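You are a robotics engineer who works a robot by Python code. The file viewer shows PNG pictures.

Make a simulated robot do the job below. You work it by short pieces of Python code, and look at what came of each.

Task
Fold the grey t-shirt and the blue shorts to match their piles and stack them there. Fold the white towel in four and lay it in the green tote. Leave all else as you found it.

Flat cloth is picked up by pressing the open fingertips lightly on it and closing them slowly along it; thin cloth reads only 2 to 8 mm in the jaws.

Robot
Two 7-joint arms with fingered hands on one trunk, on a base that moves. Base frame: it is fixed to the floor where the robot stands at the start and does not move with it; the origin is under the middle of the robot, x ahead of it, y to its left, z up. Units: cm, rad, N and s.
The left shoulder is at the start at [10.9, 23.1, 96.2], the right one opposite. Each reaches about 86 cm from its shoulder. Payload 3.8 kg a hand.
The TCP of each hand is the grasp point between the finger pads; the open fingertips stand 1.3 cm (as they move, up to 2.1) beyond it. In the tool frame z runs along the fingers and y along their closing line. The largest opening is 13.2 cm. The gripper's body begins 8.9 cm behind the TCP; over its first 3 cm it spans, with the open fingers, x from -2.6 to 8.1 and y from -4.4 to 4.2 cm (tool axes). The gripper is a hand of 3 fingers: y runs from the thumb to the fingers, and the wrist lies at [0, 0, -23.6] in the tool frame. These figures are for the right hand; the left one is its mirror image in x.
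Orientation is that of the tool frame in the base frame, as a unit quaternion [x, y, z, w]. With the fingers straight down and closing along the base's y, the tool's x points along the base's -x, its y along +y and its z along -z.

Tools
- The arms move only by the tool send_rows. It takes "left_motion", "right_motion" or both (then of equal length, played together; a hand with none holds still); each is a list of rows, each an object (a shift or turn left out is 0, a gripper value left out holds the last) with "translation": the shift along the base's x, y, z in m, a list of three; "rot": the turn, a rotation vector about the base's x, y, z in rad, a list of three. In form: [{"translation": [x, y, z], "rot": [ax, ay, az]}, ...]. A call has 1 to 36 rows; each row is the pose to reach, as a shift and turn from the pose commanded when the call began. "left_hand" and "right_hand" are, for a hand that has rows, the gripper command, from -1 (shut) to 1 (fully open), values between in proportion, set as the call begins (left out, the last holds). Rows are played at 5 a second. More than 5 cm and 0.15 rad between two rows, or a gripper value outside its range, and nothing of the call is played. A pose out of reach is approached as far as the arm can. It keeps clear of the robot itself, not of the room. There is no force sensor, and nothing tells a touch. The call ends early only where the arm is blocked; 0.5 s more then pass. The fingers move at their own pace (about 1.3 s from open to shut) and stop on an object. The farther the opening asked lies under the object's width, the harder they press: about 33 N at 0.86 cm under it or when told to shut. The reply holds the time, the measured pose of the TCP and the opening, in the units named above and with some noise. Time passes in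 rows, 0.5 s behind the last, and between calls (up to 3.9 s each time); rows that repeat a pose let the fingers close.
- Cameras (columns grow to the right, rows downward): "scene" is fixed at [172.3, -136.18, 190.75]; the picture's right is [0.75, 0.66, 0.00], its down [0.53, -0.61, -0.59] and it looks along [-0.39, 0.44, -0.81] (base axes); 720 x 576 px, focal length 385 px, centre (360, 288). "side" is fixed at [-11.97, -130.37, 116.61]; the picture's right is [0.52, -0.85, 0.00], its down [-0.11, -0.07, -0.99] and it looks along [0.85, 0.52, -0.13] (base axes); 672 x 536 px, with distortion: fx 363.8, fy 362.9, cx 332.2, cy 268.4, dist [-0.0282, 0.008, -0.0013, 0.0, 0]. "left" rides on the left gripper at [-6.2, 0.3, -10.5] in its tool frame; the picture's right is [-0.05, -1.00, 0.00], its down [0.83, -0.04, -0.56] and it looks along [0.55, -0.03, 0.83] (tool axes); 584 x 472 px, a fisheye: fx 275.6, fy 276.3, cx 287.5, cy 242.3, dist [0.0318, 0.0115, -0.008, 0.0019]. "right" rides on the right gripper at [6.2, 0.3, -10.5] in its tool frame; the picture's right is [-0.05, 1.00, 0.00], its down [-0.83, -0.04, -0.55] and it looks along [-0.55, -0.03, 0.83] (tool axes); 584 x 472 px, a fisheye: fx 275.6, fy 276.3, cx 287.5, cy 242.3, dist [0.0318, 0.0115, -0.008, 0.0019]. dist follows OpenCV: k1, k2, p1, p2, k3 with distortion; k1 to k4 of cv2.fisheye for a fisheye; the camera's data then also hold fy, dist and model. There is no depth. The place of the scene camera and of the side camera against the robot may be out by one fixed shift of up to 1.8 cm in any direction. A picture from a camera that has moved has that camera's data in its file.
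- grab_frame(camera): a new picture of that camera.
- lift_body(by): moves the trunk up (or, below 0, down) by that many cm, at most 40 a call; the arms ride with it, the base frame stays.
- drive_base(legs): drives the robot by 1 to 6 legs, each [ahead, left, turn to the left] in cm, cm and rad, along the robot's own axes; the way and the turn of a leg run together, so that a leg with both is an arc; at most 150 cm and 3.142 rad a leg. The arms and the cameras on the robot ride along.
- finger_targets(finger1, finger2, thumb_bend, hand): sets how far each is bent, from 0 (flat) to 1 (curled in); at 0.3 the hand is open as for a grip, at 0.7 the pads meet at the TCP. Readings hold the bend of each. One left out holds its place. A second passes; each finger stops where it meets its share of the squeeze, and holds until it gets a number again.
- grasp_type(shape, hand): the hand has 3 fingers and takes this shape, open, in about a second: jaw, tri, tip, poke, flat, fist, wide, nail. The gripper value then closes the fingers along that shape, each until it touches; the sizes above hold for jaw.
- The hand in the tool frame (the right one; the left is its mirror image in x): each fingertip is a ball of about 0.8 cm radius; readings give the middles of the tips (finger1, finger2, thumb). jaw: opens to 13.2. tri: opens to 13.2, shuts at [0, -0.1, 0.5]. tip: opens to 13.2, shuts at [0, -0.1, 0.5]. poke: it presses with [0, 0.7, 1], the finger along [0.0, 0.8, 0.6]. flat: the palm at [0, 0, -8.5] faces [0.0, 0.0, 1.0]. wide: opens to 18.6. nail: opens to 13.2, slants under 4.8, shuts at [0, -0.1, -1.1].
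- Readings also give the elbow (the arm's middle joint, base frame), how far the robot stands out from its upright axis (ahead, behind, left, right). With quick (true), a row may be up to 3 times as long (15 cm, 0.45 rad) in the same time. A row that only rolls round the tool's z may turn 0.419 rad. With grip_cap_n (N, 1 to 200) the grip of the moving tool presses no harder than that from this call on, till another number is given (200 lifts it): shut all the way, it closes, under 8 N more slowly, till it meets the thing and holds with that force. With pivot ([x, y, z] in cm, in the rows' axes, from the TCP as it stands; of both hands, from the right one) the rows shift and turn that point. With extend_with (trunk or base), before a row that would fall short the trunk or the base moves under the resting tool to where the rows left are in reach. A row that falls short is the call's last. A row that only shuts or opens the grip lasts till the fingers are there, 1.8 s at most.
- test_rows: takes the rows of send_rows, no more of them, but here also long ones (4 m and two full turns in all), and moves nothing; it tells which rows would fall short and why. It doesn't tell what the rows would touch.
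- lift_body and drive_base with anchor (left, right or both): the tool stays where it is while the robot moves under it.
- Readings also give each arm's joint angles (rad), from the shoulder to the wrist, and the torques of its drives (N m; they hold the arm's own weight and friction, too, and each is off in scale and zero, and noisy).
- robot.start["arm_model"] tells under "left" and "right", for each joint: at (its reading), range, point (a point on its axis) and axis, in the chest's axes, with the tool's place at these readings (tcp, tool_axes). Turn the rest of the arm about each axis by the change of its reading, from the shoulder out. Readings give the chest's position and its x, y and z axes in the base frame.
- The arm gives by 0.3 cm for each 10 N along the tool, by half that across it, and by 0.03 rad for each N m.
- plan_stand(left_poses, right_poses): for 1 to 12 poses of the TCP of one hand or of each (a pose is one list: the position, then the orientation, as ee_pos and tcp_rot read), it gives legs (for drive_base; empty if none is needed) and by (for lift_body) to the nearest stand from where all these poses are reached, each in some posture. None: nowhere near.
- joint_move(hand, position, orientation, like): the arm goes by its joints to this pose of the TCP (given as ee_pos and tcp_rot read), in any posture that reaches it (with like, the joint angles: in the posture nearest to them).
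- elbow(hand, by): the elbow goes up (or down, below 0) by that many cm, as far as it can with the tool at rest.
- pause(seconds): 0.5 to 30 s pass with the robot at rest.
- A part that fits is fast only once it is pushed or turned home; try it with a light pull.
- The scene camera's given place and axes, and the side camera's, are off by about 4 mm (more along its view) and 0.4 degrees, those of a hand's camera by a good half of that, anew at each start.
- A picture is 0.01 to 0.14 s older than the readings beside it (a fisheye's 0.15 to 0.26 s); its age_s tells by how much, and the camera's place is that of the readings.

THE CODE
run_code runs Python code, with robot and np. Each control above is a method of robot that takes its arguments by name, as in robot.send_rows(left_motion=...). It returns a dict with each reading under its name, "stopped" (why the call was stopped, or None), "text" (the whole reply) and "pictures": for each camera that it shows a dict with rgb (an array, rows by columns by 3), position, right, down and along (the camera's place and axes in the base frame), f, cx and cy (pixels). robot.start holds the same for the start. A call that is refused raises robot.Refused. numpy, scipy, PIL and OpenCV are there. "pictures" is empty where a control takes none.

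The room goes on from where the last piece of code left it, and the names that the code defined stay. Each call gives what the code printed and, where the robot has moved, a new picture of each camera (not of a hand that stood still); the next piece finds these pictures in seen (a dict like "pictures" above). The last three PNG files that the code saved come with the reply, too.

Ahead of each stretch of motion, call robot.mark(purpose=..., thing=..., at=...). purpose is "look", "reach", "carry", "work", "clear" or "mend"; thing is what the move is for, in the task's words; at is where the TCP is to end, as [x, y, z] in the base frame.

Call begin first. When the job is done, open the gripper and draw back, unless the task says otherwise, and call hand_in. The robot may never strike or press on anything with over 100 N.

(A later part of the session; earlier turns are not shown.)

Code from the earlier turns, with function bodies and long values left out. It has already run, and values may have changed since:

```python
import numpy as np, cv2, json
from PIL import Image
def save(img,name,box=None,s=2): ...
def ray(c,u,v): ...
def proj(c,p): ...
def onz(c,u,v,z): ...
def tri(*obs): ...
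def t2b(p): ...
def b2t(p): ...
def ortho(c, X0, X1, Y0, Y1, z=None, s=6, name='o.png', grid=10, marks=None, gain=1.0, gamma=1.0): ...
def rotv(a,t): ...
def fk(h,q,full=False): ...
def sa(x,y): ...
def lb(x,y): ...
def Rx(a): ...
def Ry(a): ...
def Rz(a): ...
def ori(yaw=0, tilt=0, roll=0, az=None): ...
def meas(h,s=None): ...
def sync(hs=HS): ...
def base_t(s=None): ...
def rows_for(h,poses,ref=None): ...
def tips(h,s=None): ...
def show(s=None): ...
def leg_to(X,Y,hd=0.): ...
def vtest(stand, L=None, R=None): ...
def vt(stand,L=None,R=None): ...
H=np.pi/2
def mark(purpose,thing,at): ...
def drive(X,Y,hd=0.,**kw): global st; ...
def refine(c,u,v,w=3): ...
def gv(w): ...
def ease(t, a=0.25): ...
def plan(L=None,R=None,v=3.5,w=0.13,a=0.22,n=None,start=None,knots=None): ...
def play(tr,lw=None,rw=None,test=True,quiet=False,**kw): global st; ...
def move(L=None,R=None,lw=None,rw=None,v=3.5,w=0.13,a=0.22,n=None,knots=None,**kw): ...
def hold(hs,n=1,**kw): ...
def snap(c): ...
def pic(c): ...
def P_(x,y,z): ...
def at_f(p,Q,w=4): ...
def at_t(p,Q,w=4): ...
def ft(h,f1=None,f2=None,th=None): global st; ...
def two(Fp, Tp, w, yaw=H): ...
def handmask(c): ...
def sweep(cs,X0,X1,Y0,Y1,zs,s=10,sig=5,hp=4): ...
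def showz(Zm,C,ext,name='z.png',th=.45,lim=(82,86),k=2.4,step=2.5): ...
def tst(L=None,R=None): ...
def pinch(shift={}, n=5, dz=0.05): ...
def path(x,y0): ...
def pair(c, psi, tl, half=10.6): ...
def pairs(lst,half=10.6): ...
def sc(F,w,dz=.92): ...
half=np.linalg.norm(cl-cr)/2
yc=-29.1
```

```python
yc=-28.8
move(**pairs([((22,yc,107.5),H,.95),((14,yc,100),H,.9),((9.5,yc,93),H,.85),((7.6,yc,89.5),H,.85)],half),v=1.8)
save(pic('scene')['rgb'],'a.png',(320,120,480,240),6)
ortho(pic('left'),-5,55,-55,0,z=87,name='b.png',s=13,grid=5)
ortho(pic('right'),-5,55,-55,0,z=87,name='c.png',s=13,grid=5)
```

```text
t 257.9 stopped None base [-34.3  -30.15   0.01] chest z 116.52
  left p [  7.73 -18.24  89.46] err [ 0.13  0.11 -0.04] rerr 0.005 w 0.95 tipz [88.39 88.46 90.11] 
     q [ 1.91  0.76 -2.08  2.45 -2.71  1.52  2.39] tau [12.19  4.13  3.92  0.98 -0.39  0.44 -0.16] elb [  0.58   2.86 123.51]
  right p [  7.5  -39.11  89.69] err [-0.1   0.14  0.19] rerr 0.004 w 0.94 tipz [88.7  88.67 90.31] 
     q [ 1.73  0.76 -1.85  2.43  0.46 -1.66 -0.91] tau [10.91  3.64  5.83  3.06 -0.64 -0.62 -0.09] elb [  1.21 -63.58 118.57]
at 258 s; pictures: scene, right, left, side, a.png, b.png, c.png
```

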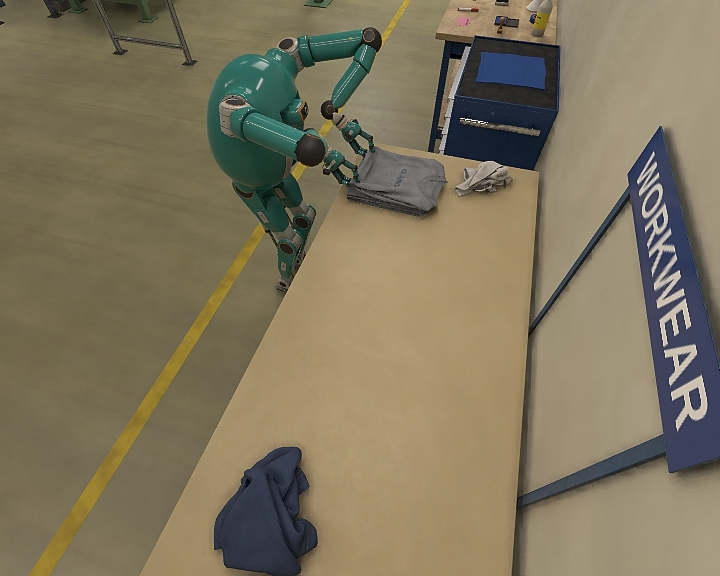

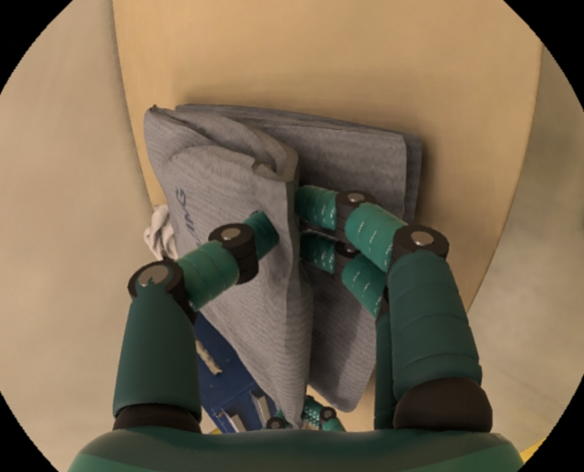

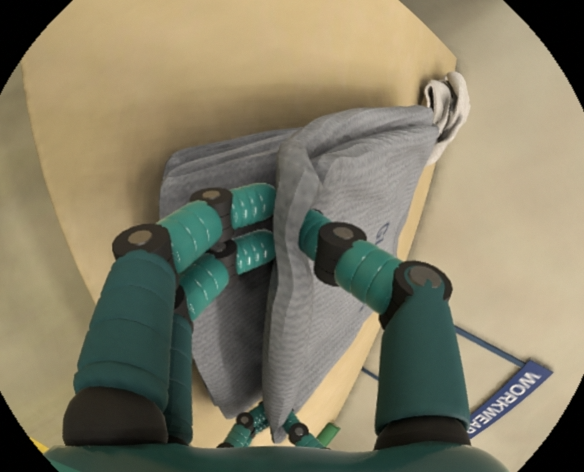

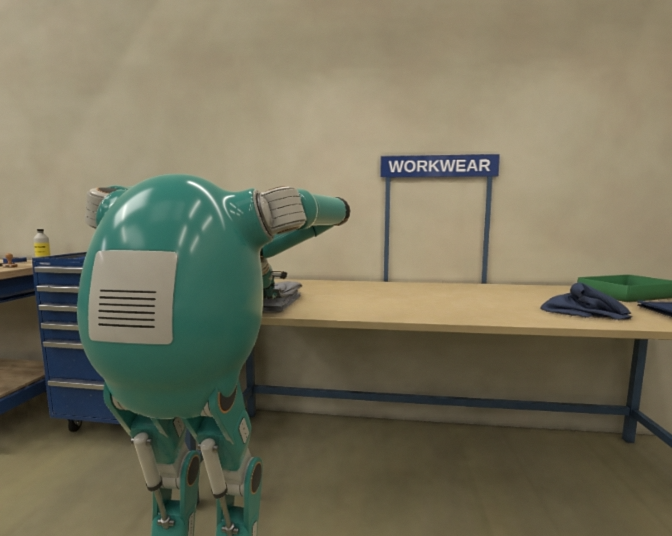

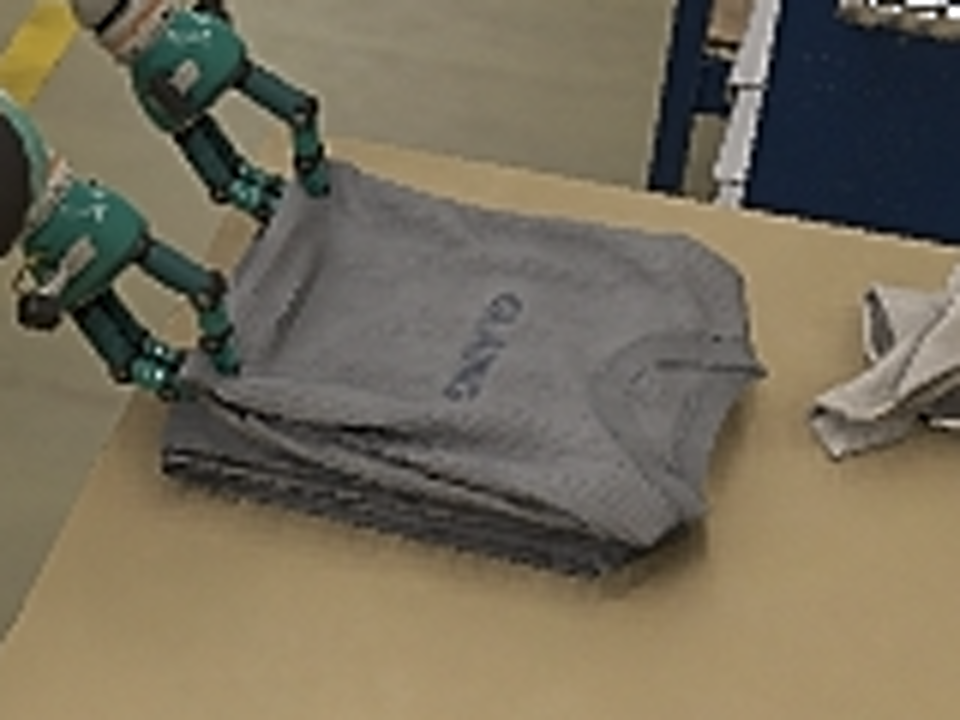

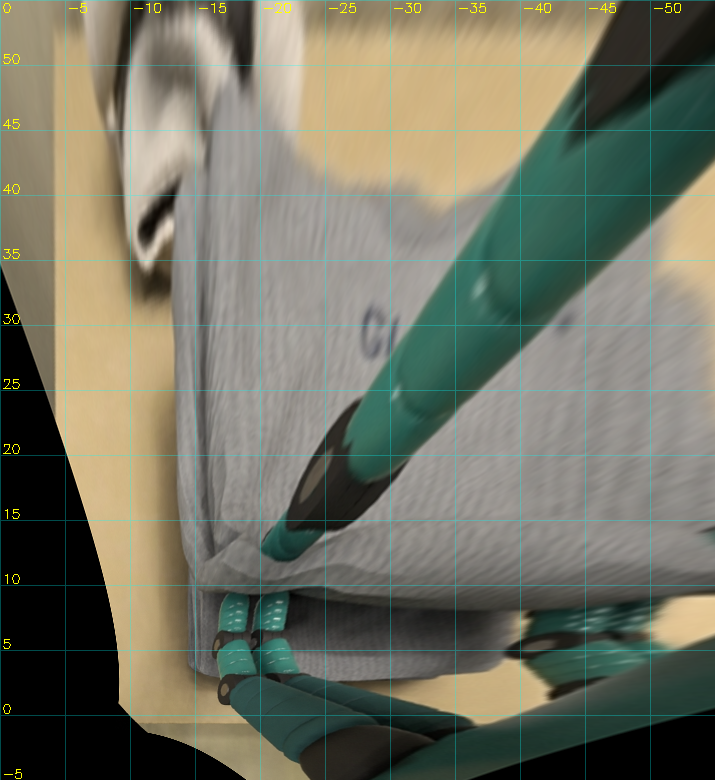

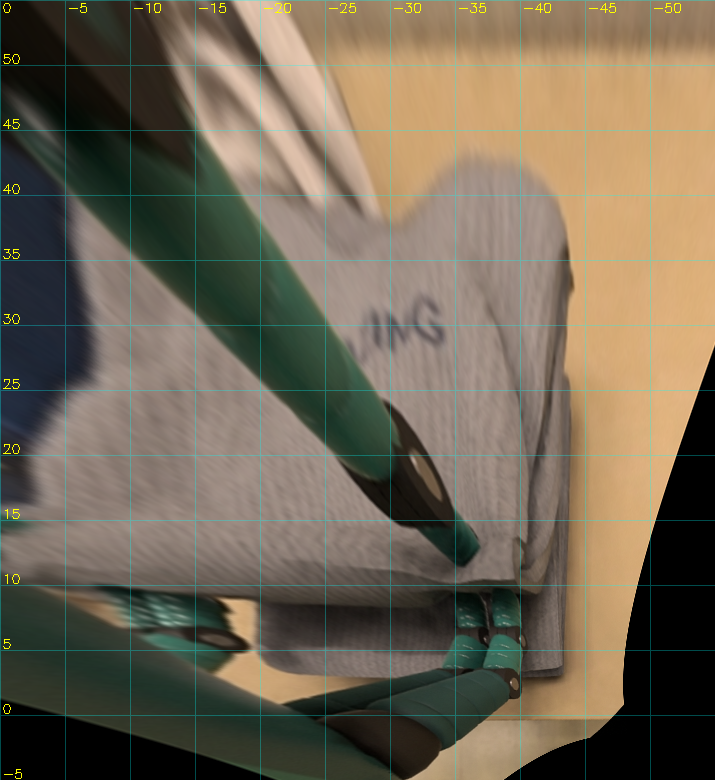

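```python
show()
sc=snap('scene'); sd=snap('side')
ortho(sc,-10,80,-70,10,z=87,s=9,name='a.png')
save(sd['rgb'],'b.png',None,1.5)
l=snap('left'); r=snap('right')
Image.fromarray(np.hstack([l['rgb'],r['rgb']])).save('c.png')
```

```text
t 257.9 stopped None base [-34.3  -30.15   0.01] chest z 116.52
  left p [  7.73 -18.24  89.46] err [ 0.13  0.11 -0.04] rerr 0.005 w 0.95 tipz [88.39 88.46 90.11] 
     q [ 1.91  0.76 -2.08  2.45 -2.71  1.52  2.39] tau [12.19  4.13  3.92  0.98 -0.39  0.44 -0.16] elb [  0.58   2.86 123.51]
  right p [  7.5  -39.11  89.69] err [-0.1   0.14  0.19] rerr 0.004 w 0.94 tipz [88.7  88.67 90.31] 
     q [ 1.73  0.76 -1.85  2.43  0.46 -1.66 -0.91] tau [10.91  3.64  5.83  3.06 -0.64 -0.62 -0.09] elb [  1.21 -63.58 118.57]
at 258 s; pictures: a.png, b.png, c.png
```

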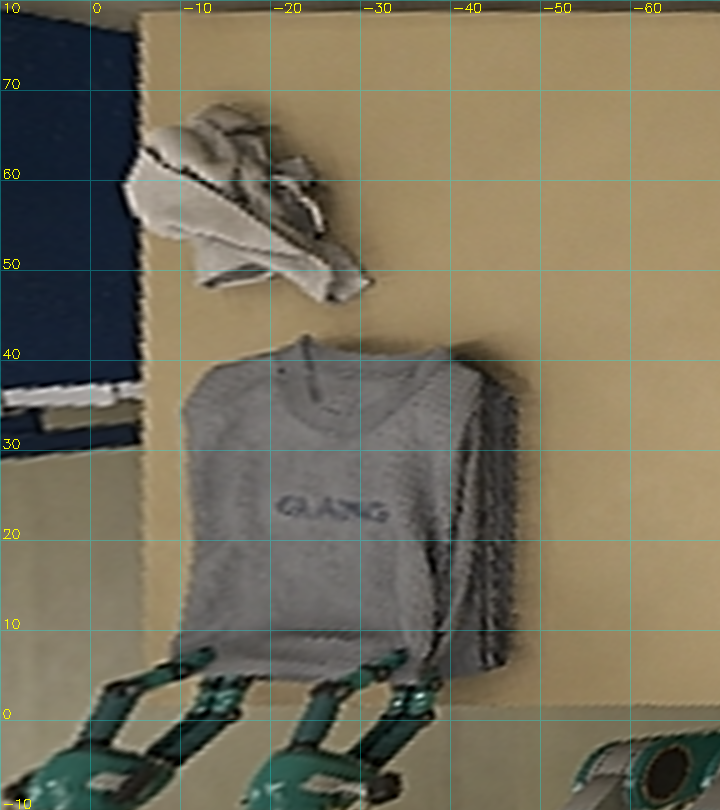

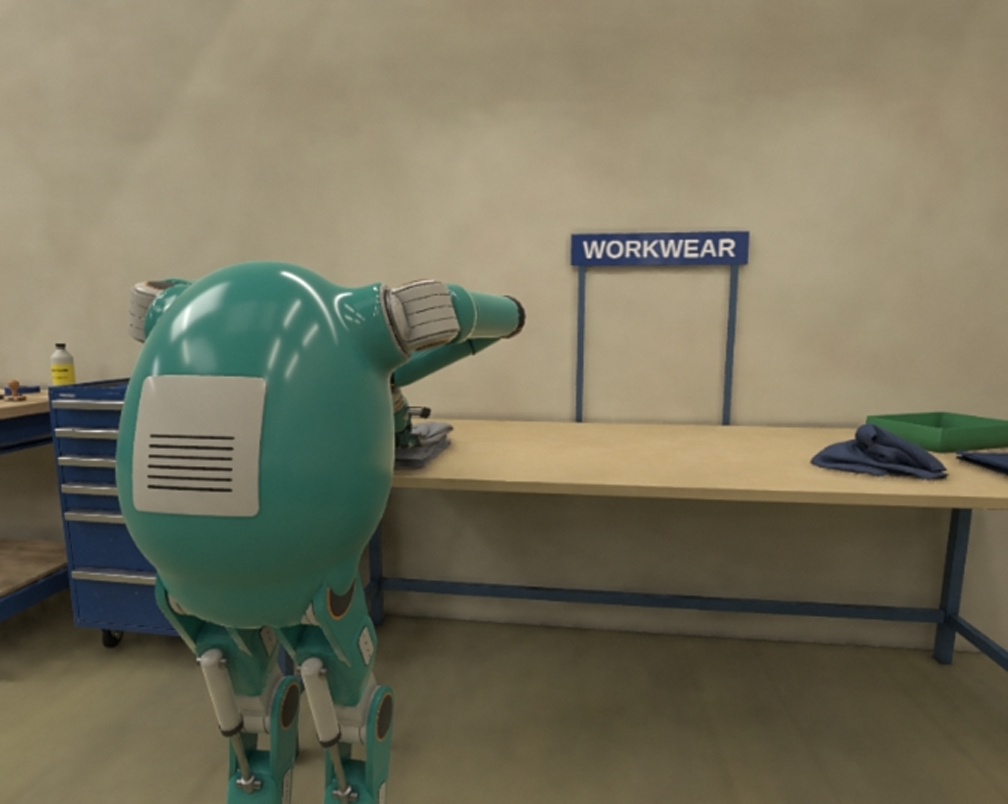

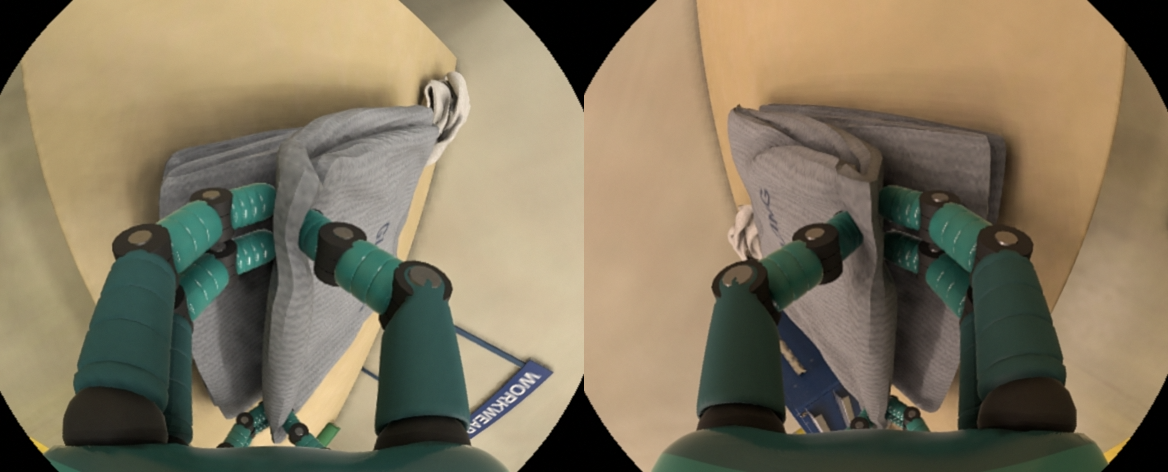

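```python
mark('carry','grey t-shirt',(5.4,-28.8,88.5))
move(**pairs([((5.4,-28.8,88.5),H,.85)],half=10.45),n=4)
sc=pic('scene')
ortho(sc,-10,60,-60,0,z=88,s=11,name='a.png')
l=pic('left'); r=pic('right')
Image.fromarray(np.hstack([l['rgb'],r['rgb']])).resize((1752,708)).save('c.png')
```

```text
t 259.3 stopped None base [-34.3  -30.15   0.01] chest z 116.52
  left p [  5.5  -18.3   88.44] err [ 0.1   0.05 -0.06] rerr 0.004 w 0.95 tipz [87.37 87.44 89.09] 
     q [ 1.86  0.72 -2.08  2.49 -2.74  1.61  2.43] tau [11.6   3.29  4.04  1.71 -0.26  0.54 -0.07] elb [  1.2    2.05 121.62]
  right p [  5.27 -39.03  88.76] err [-0.13  0.22  0.26] rerr 0.005 w 0.94 tipz [87.78 87.74 89.37] 
     q [ 1.69  0.72 -1.87  2.47  0.42 -1.74 -0.86] tau [10.83  2.91  5.63  2.85 -0.45 -0.38 -0.11] elb [  1.33 -62.74 116.92]
at 260 s; pictures: scene, right, left, side, a.png, c.png
```

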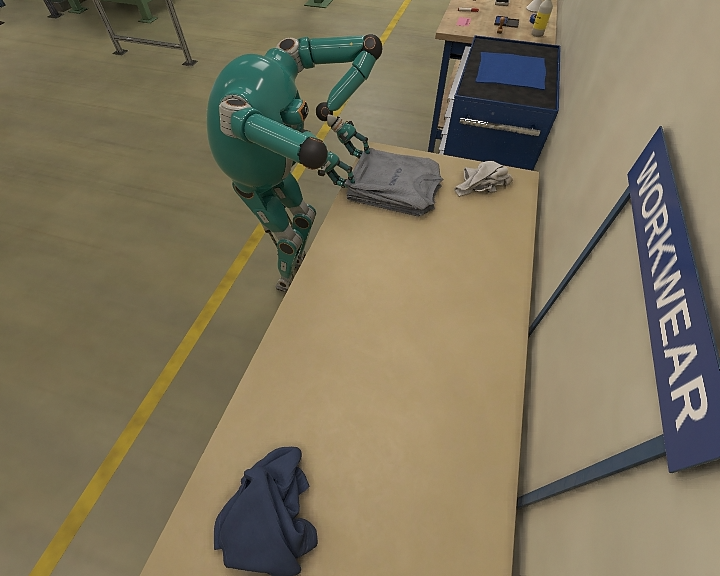

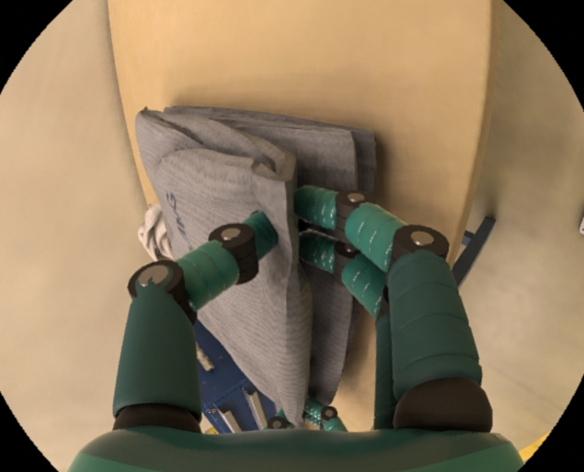

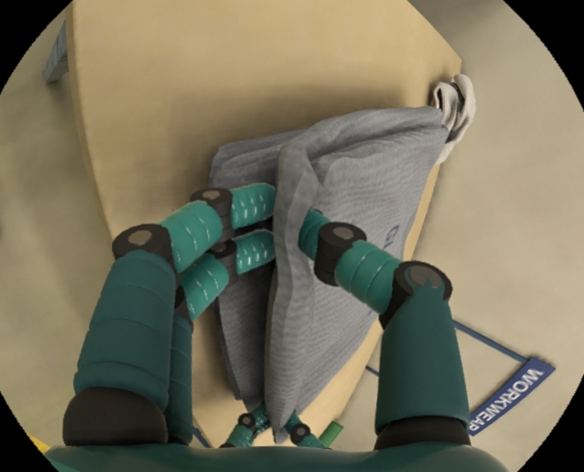

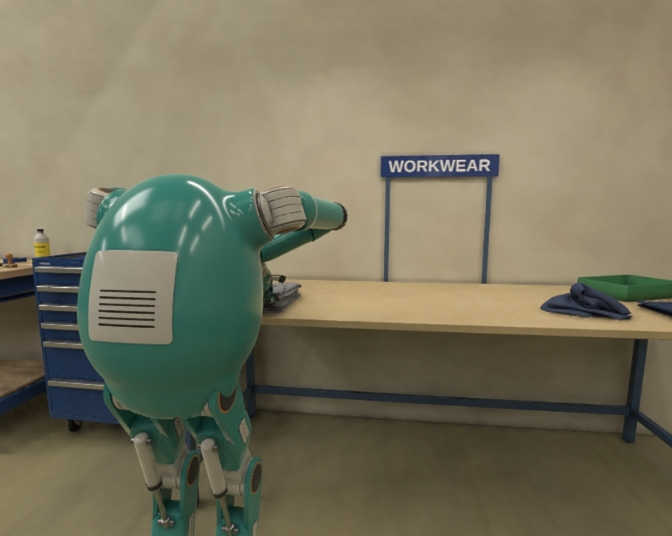

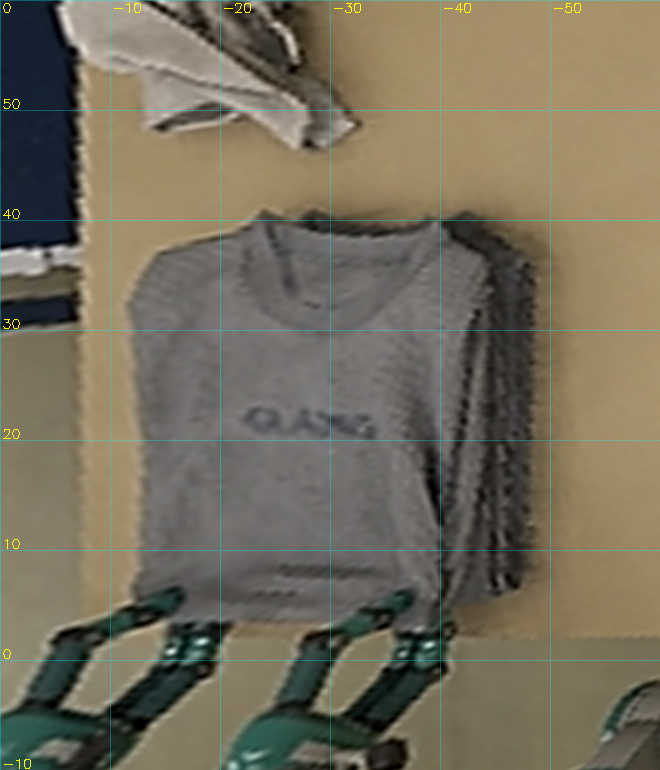

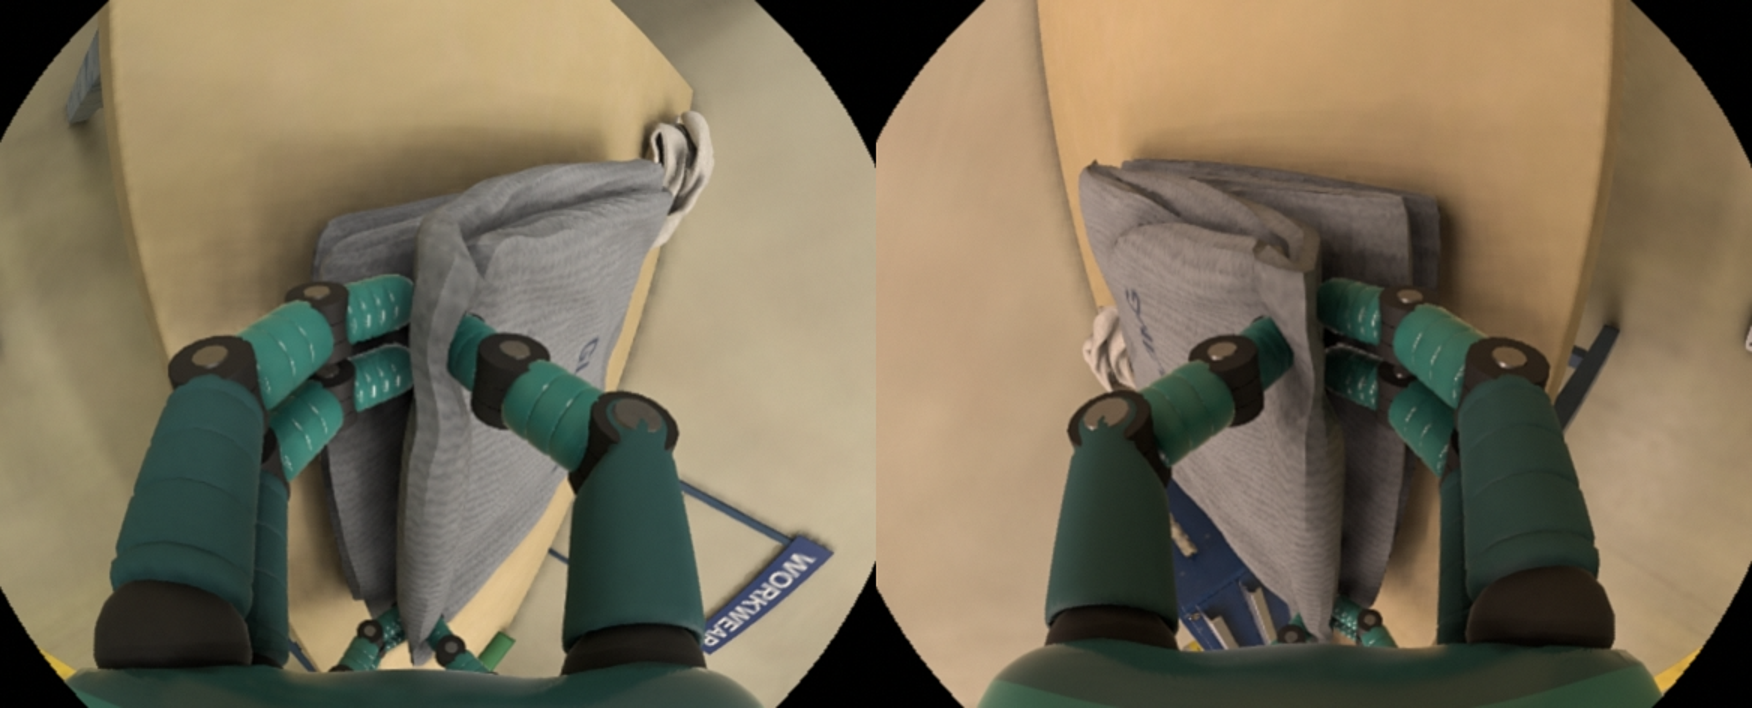

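```python
mark('clear','grey t-shirt',(-2,-28.8,91.5))
move(**pairs([((5.1,-28.8,88.7),H,.85)],half=10.45),n=2,lw=3.2,rw=3.2,quiet=True)
move(**pairs([((0.8,-28.8,88.9),H,.8),((-2,-28.8,91.5),H,.6)],half=10.45),n=6)
sc=pic('scene')
ortho(sc,-10,60,-60,0,z=87,s=11,name='a.png')
l=pic('left'); r=pic('right')
Image.fromarray(np.hstack([l['rgb'],r['rgb']])).resize((1752,708)).save('c.png')
```

```text
NOT PLAYED: left hand would fall short: row 2, 3, 4, 5, 6 (row 2: joint 4, 7 at its end (1 is at the shoulder); short by 1.9 cm and 0.017 rad; the last pose is in reach with the trunk moved by -25.0 cm; with extend_with the robot looks for a place from which the rows are in reach)
right hand would fall short: row 2, 3, 4, 5, 6 (row 2: joint 4 at its end (1 is at the shoulder); short by 0.7 cm and 0.0 rad; the last pose is in reach with the trunk moved by -30.0 cm; with extend_with the robot looks for a place from which the rows are in reach)
left fingertips at the last pose, as now bent (base frame): [[69.0, -27.4, 89.8], [70.0, -29.6, 89.8], [73.2, -26.8, 92.7]]
right fingertips at the last pose, as now bent (base frame): [[78.2, -48.8, 89.8], [77.2, -46.6, 89.8], [81.5, -46.0, 92.7]]
Traceback (most recent call last):
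  File "code90", line 3, in <module>
    move(**pairs([((0.8,-28.8,88.9),H,.8),((-2,-28.8,91.5),H,.6)],half=10.45),n=6)
    ~~~~^^^^^^^^^^^^^^^^^^^^^^^^^^^^^^^^^^^^^^^^^^^^^^^^^^^^^^^^^^^^^^^^^^^^^^^^^^
  File "code13", line 47, in move
    play(plan(L,R,v,w,a,n,knots=knots),lw,rw,**kw)
    ~~~~^^^^^^^^^^^^^^^^^^^^^^^^^^^^^^^^^^^^^^^^^^
  File "code13", line 35, in play
    print('NOT PLAYED:',t); raise RuntimeError('out of reach')
                            ^^^^^^^^^^^^^^^^^^^^^^^^^^^^^^^^^^
RuntimeError: out of reach
at 260 s; pictures: scene, right, left, side
```

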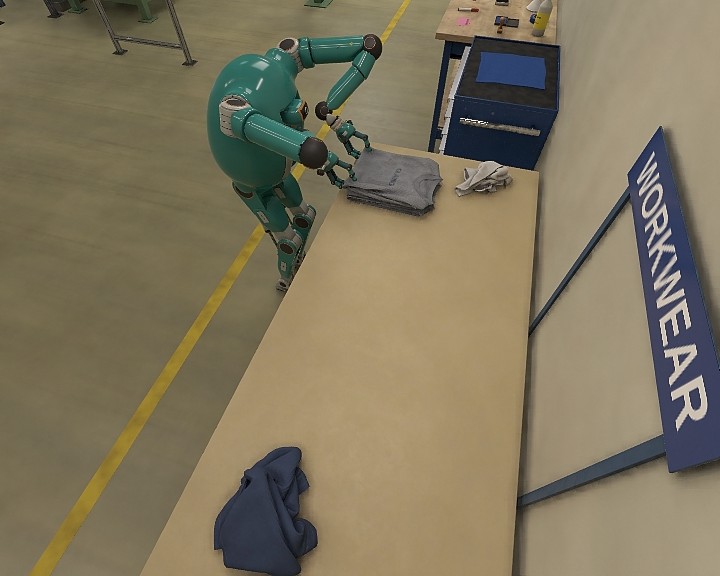

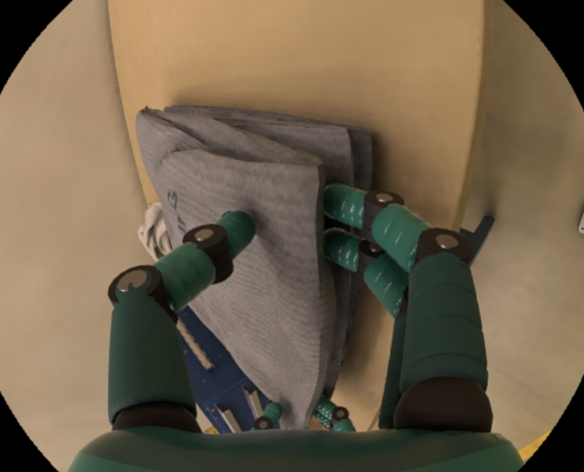

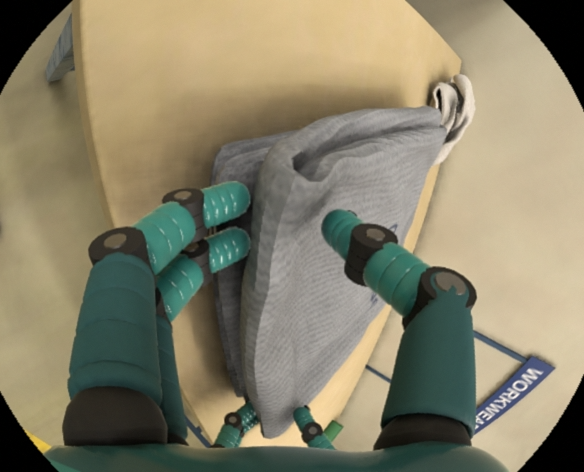

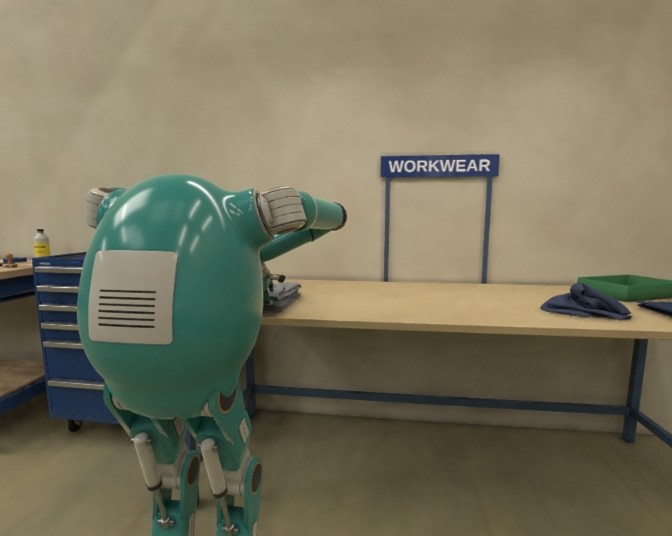

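```python
pp=pairs([((2.8,-28.8,88.6),H,.72),((0.2,-28.8,88.8),H,.55),((-0.5,-28.8,92),H,.42),((6,-28.8,100),H,.25)],half=10.45)
print(tst(**pp))
mark('clear','grey t-shirt',(6,-28.8,100))
move(**pp,v=2.5,w=0.08)
sc=pic('scene')
ortho(sc,-10,60,-60,0,z=87,s=11,name='a.png')
l=pic('left'); r=pic('right')
Image.fromarray(np.hstack([l['rgb'],r['rgb']])).resize((1752,708)).save('c.png')
```

```text
left hand would fall short: row 1, 2, 3 (row 1: joint 4, 7 at its end (1 is at the shoulder); short by 0.7 cm and 0.035 rad; another posture of the arm reaches the last pose; with extend_with the robot looks for a place from which the rows are in reach)
NOT PLAYED: left hand would fall short: row 4, 5, 6, 7, 8 (row 4: joint 4, 7 at its end (1 is at the shoulder); short by 1.5 cm and 0.07 rad; another posture of the arm reaches the last pose; with extend_with the robot looks for a place from which the rows are in reach)
left fingertips at the last pose, as now bent (base frame): [[75.9, -24.4, 98.9], [76.9, -26.5, 98.9], [80.8, -23.5, 100.3]]
right fingertips at the last pose, as now bent (base frame): [[85.1, -45.7, 99.0], [84.1, -43.5, 99.0], [89.1, -42.7, 100.4]]
Traceback (most recent call last):
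  File "code91", line 4, in <module>
    move(**pp,v=2.5,w=0.08)
    ~~~~^^^^^^^^^^^^^^^^^^^
  File "code13", line 47, in move
    play(plan(L,R,v,w,a,n,knots=knots),lw,rw,**kw)
    ~~~~^^^^^^^^^^^^^^^^^^^^^^^^^^^^^^^^^^^^^^^^^^
  File "code13", line 35, in play
    print('NOT PLAYED:',t); raise RuntimeError('out of reach')
                            ^^^^^^^^^^^^^^^^^^^^^^^^^^^^^^^^^^
RuntimeError: out of reach
at 260 s; pictures: scene, side
```

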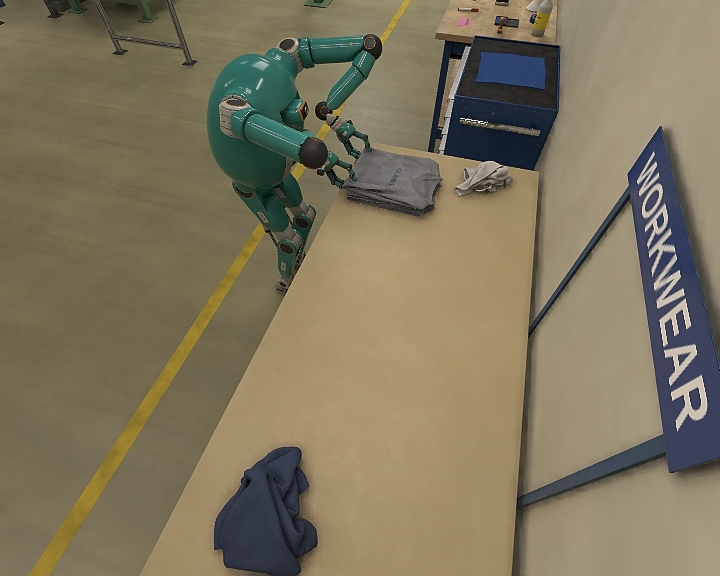

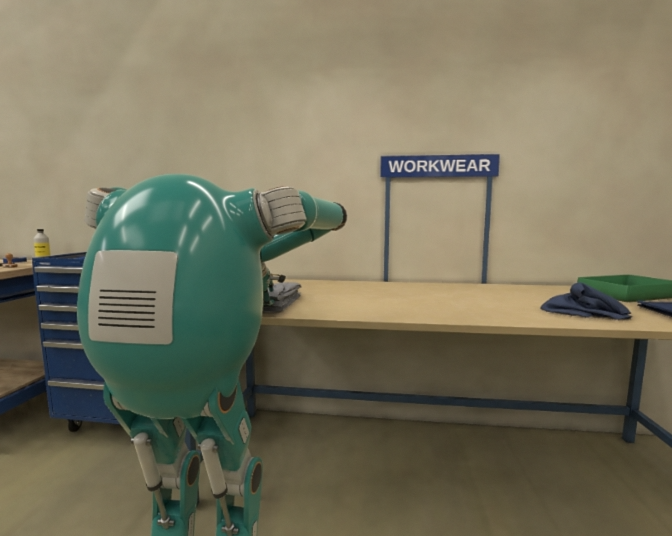

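```python
for dy in (0,-.15,-.3,.15):
    Lp=[(P_(3.2,-18.3,88.7),ori(H+dy*.4,.7,az=0)),(P_(1.2,-18.3,89.2),ori(H+dy,.5,az=0)),(P_(1.5,-18.3,92.5),ori(H+dy,.33,az=0)),(P_(8,-16,101),ori(H+dy,.25,az=0))]
    Rp=[(P_(2.8,-39.2,88.6),ori(H,.72,az=0)),(P_(0.4,-39.2,89),ori(H,.52,az=0)),(P_(0.5,-39.2,92.5),ori(H,.36,az=0)),(P_(8,-41,101),ori(H,.25,az=0))]
    tr=plan(Lp,Rp,2.5,.08)
    t=robot.test_rows(**{h+'_motion':rows_for(h,x) for h,x in tr.items()})['text']
    print(dy,len(tr['left']),'\n'.join(l for l in t.split('\n') if 'fingertips' not in l))
print(robot.start['arm_model']['left'])
```

```text
0 15 every row is in reach
-0.15 15 every row is in reach
-0.3 16 every row is in reach
0.15 15 every row is in reach
{'at': [2.8976, 1.08647, -1.56067, 1.28997, -0.98367, 2.00992, -0.6634], 'range': [[-1.15192, 2.96706], [-0.40143, 2.56563], [-2.56563, 2.56563], [0.03491, 2.51327], [-2.86234, 2.86234], [-2.00713, 2.00713], [-3.00197, 3.00197]], 'point': [[2.0, 17.39, 0.0], [2.49, 23.1, 3.84], [4.14, 27.68, 12.2], [8.47, 35.78, 33.03], [10.75, 31.06, 41.51], [14.84, 16.63, 55.1], [18.07, 16.63, 50.65]], 'axis': [[0.0, -0.9553, -0.2955], [-0.9704, -0.0714, 0.2308], [-0.1706, -0.4737, -0.864], [0.9721, 0.0625, -0.2262], [-0.2022, 0.7127, -0.6717], [0.6378, 0.6163, 0.4619], [-0.5867, 0.0002, 0.8098]], 'slides': [False, False, False, False, False, False, False], 'tcp': [28.71, 16.63, 35.96], 'tool_axes': [[-0.8098, -0.0005, -0.5867], [-0.0003, 1.0, -0.0005], [0.5867, -0.0002, -0.8098]]}
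at 260 s; pictures: scene, side
```

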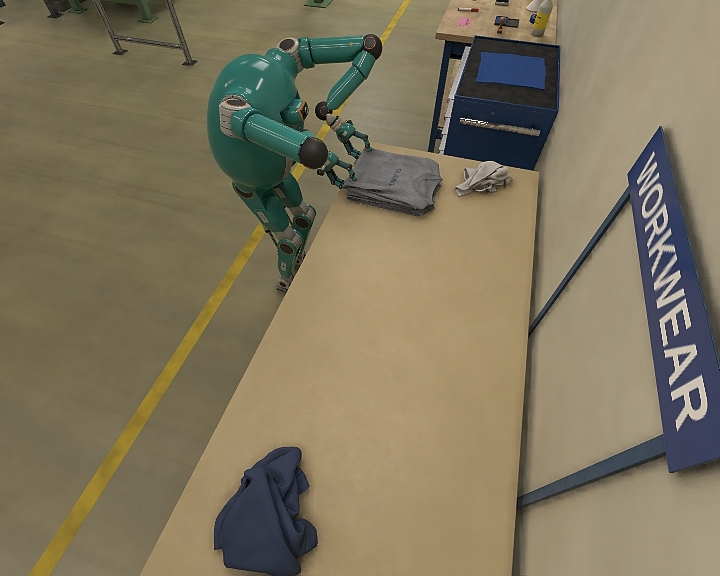

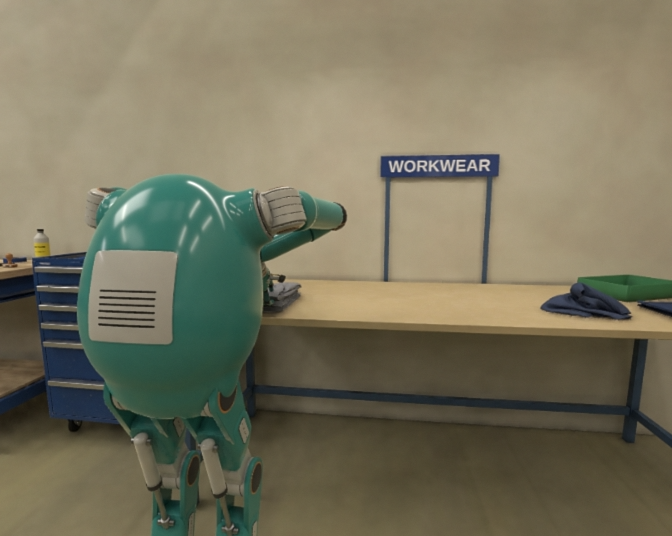

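```python
Lp=[(P_(3.2,-18.3,88.7),ori(H,.7,az=0)),(P_(1.2,-18.3,89.2),ori(H,.5,az=0)),(P_(1.5,-18.3,93),ori(H,.33,az=0)),(P_(14,-14,104),ori(H-.3,.35,az=0))]
Rp=[(P_(2.8,-39.2,88.6),ori(H,.72,az=0)),(P_(0.4,-39.2,89),ori(H,.52,az=0)),(P_(0.5,-39.2,93),ori(H,.36,az=0)),(P_(14,-44,104),ori(H-.3,.35,az=0))]
mark('clear','grey t-shirt',(14,-29,104))
move(Lp,Rp,v=3,w=.09)
sc=pic('scene')
ortho(sc,-10,80,-60,0,z=87,s=10,name='a.png')
l=pic('left'); r=pic('right')
a=ortho(l,-5,80,-60,5,z=87,s=9,name=None); b=ortho(r,-5,80,-60,5,z=87,s=9,name=None)
Image.fromarray(np.hstack([a,b])).save('c.png')
```

```text
t 264.4 stopped None base [-34.31 -30.15   0.01] chest z 116.5
  left p [ 13.91 -13.74 104.  ] err [-0.09  0.26  0.  ] rerr 0.001 w 3.34 tipz [102.92 102.63 104.39] 
     q [ 2.48  1.1  -2.14  2.04 -1.39  0.94  0.96] tau [12.93  0.59  4.81 -3.04 -0.2  -0.12 -0.16] elb [ -9.8    8.63 139.03]
  right p [ 13.9  -43.8  104.14] err [-0.1   0.2   0.14] rerr 0.003 w 3.21 tipz [102.8  103.01 104.62] 
     q [ 2.5   1.05 -2.15  2.04  1.76 -0.93 -1.53] tau [10.71  1.14  5.66 -1.38 -0.51  0.23 -0.02] elb [ -8.81 -66.69 139.4 ]
at 264 s; pictures: scene, right, left, side, a.png, c.png
```

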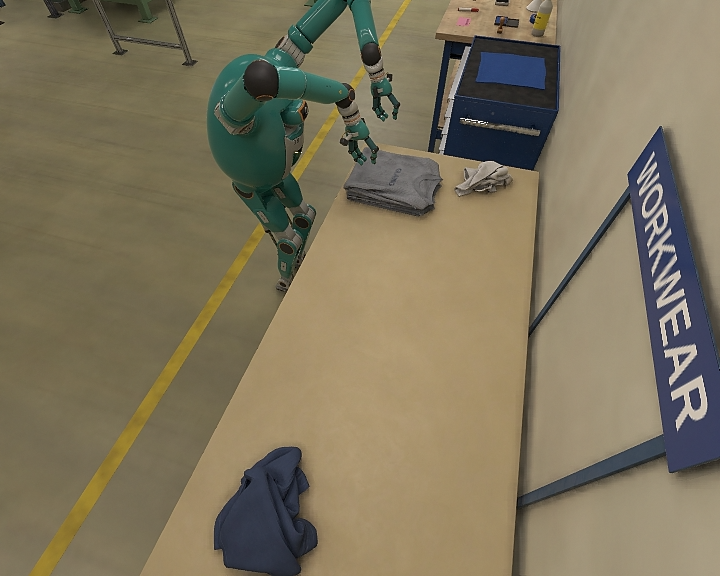

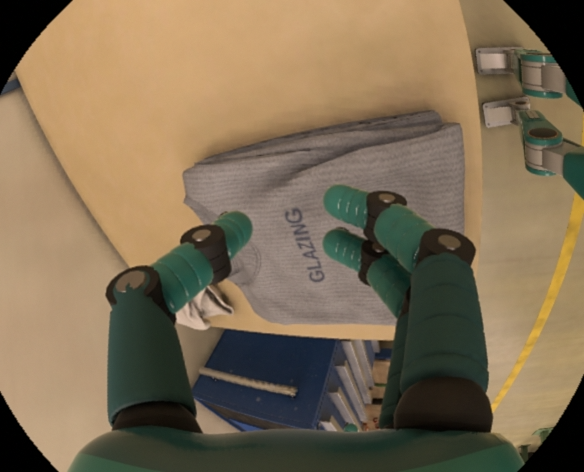

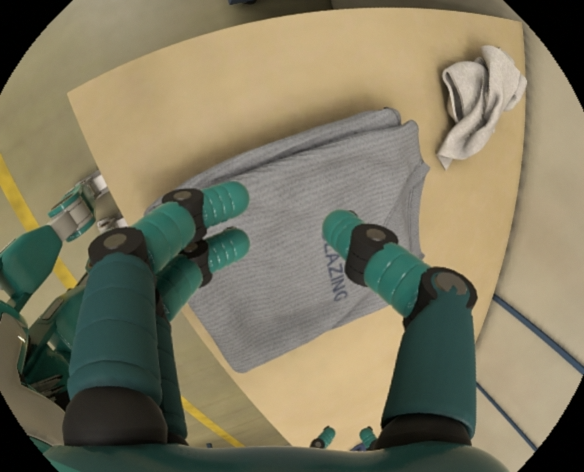

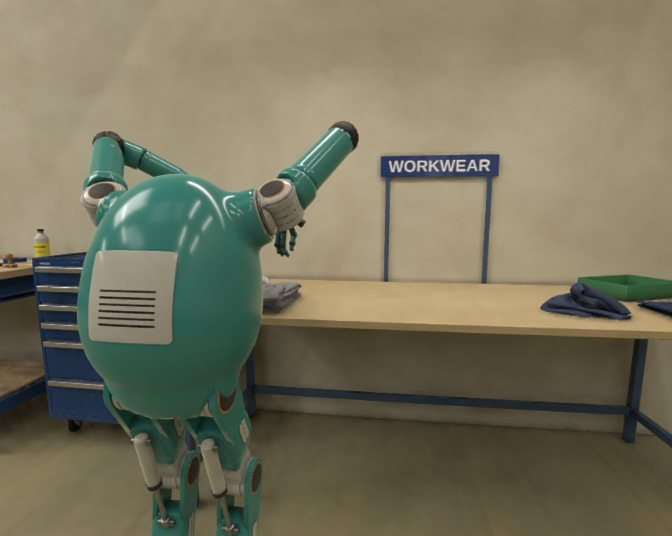

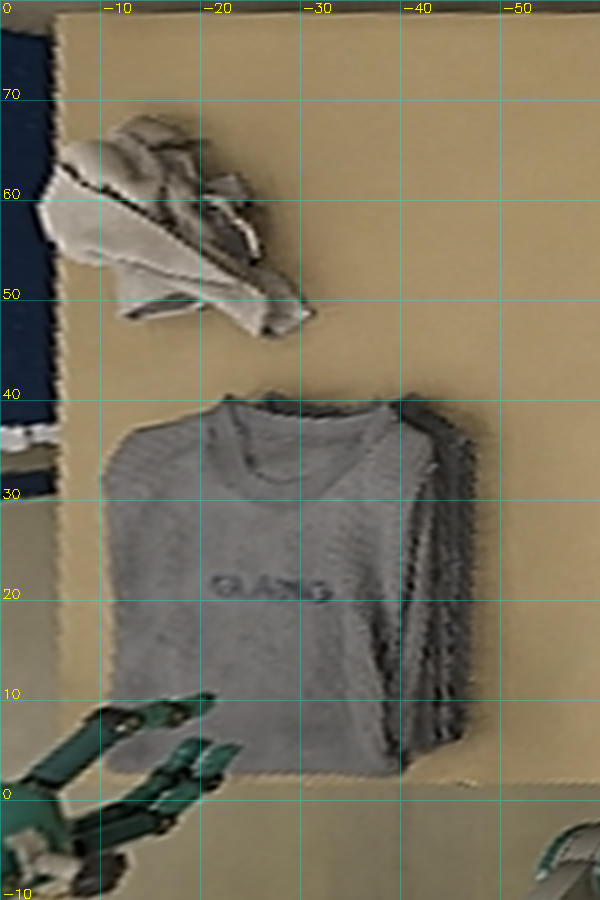

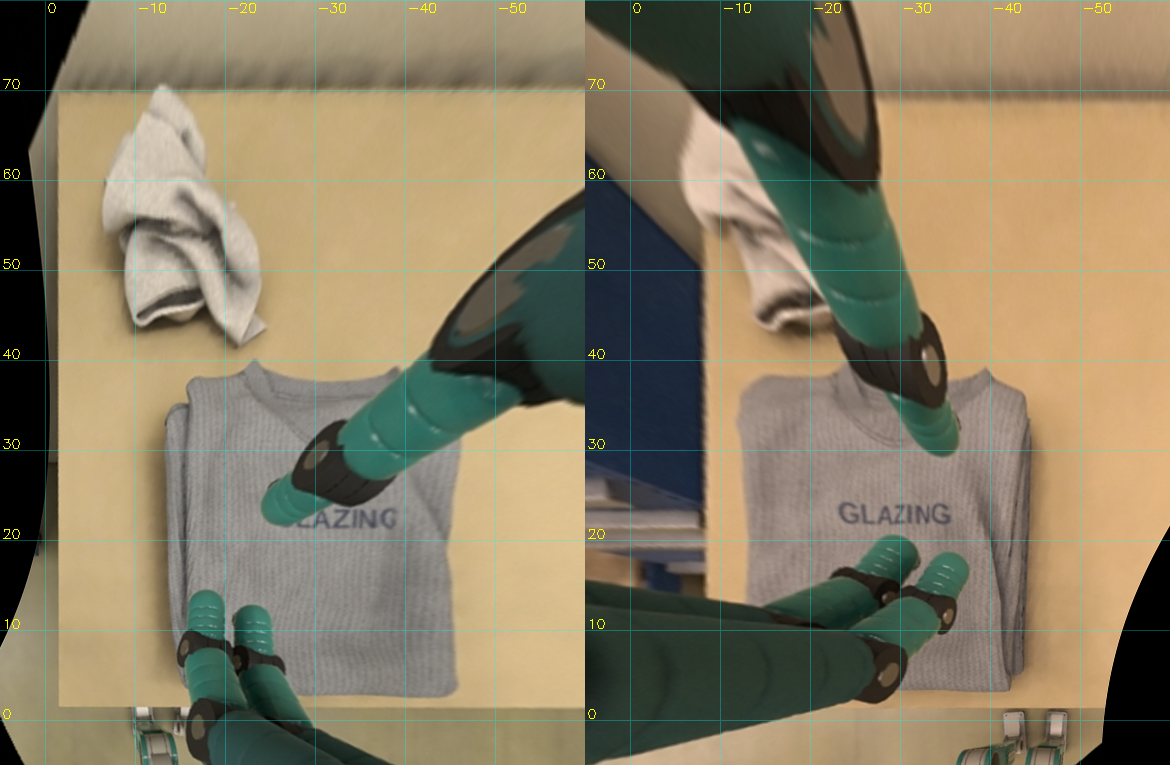

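```python
mark('reach','blue shorts',(18,-152,104))
drive(-30,-168,0)
Lp=[(P_(20,-146,108),ori(H,.15,az=0))]
Rp=[(P_(14,-191,108),ori(0.35,.1,az=0))]
print(tst(Lp,Rp))
```

```text
t 276.2 stopped None base [ -30.8  -163.9    -0.01] chest z 116.5
  left p [  17.56 -149.14  104.  ] err [0. 0. 0.] rerr 0.000 w 3.34 tipz [102.92 102.63 104.4 ] 
     q [ 2.49  1.1  -2.15  2.04 -1.39  0.94  0.96] tau [12.21  1.13  5.01 -3.27 -0.28 -0.1  -0.1 ] elb [  -5.36 -126.41  138.84]
  right p [  16.8  -179.12  104.14] err [0. 0. 0.] rerr 0.000 w 3.21 tipz [102.81 103.02 104.61] 
     q [ 2.51  1.05 -2.15  2.04  1.76 -0.93 -1.53] tau [10.89  1.11  5.86 -1.17 -0.36  0.08  0.05] elb [  -6.19 -201.16  139.36]
every row is in reach
at 276 s; pictures: scene, right, left, side
```

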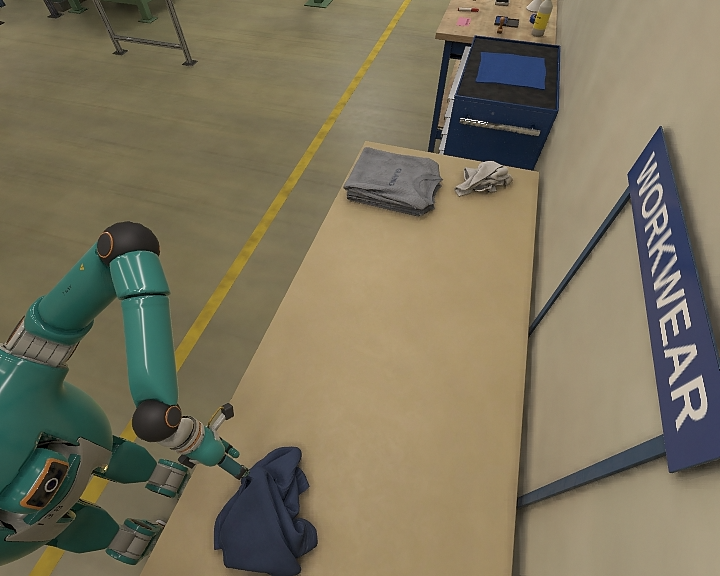

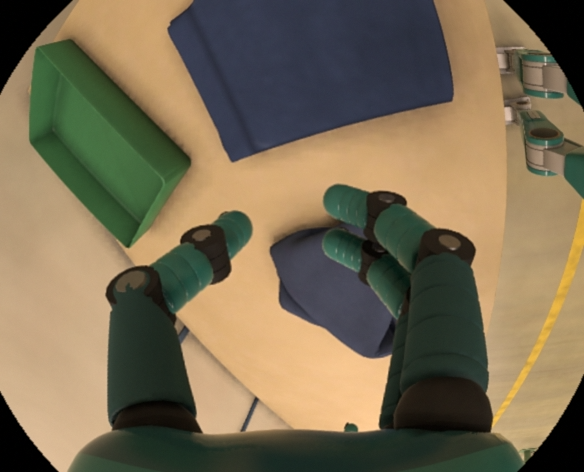

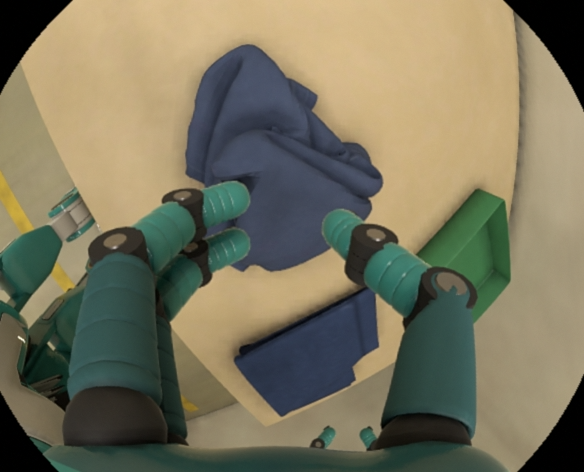

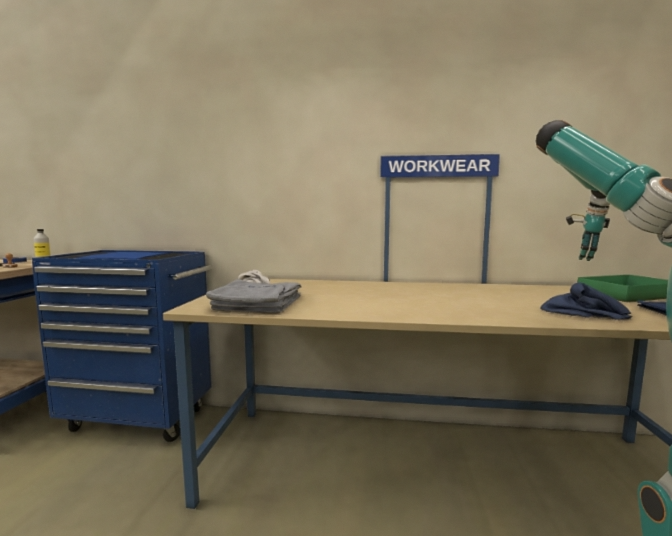

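```python
def avg(cam,n=4):
    cs=[snap(cam) for i in range(n)]; c=dict(cs[-1]); c['rgb']=np.mean([x['rgb'].astype(float) for x in cs],0).round().astype(np.uint8); return c
def enh(img,g=1.8,gm=.8): return (np.clip(img/255.*g,0,1)**gm*255).astype(np.uint8)
l=avg('left'); r=avg('right'); sc=avg('scene'); l_s0,r_s0,sc_s0=l,r,sc
a=ortho(l,-5,80,-220,-130,z=83.5,s=9,name=None,gain=1.6); b=ortho(r,-5,80,-220,-130,z=83.5,s=9,name=None,gain=1.6)
Image.fromarray(np.hstack([a,b])).save('a.png')
save(enh(l['rgb'],2),'b.png',(160,20,420,440),3)
save(enh(sc['rgb'],2.4),'c.png',(190,430,340,576),6)
```

```text
at 276 s; pictures: a.png, b.png, c.png
```

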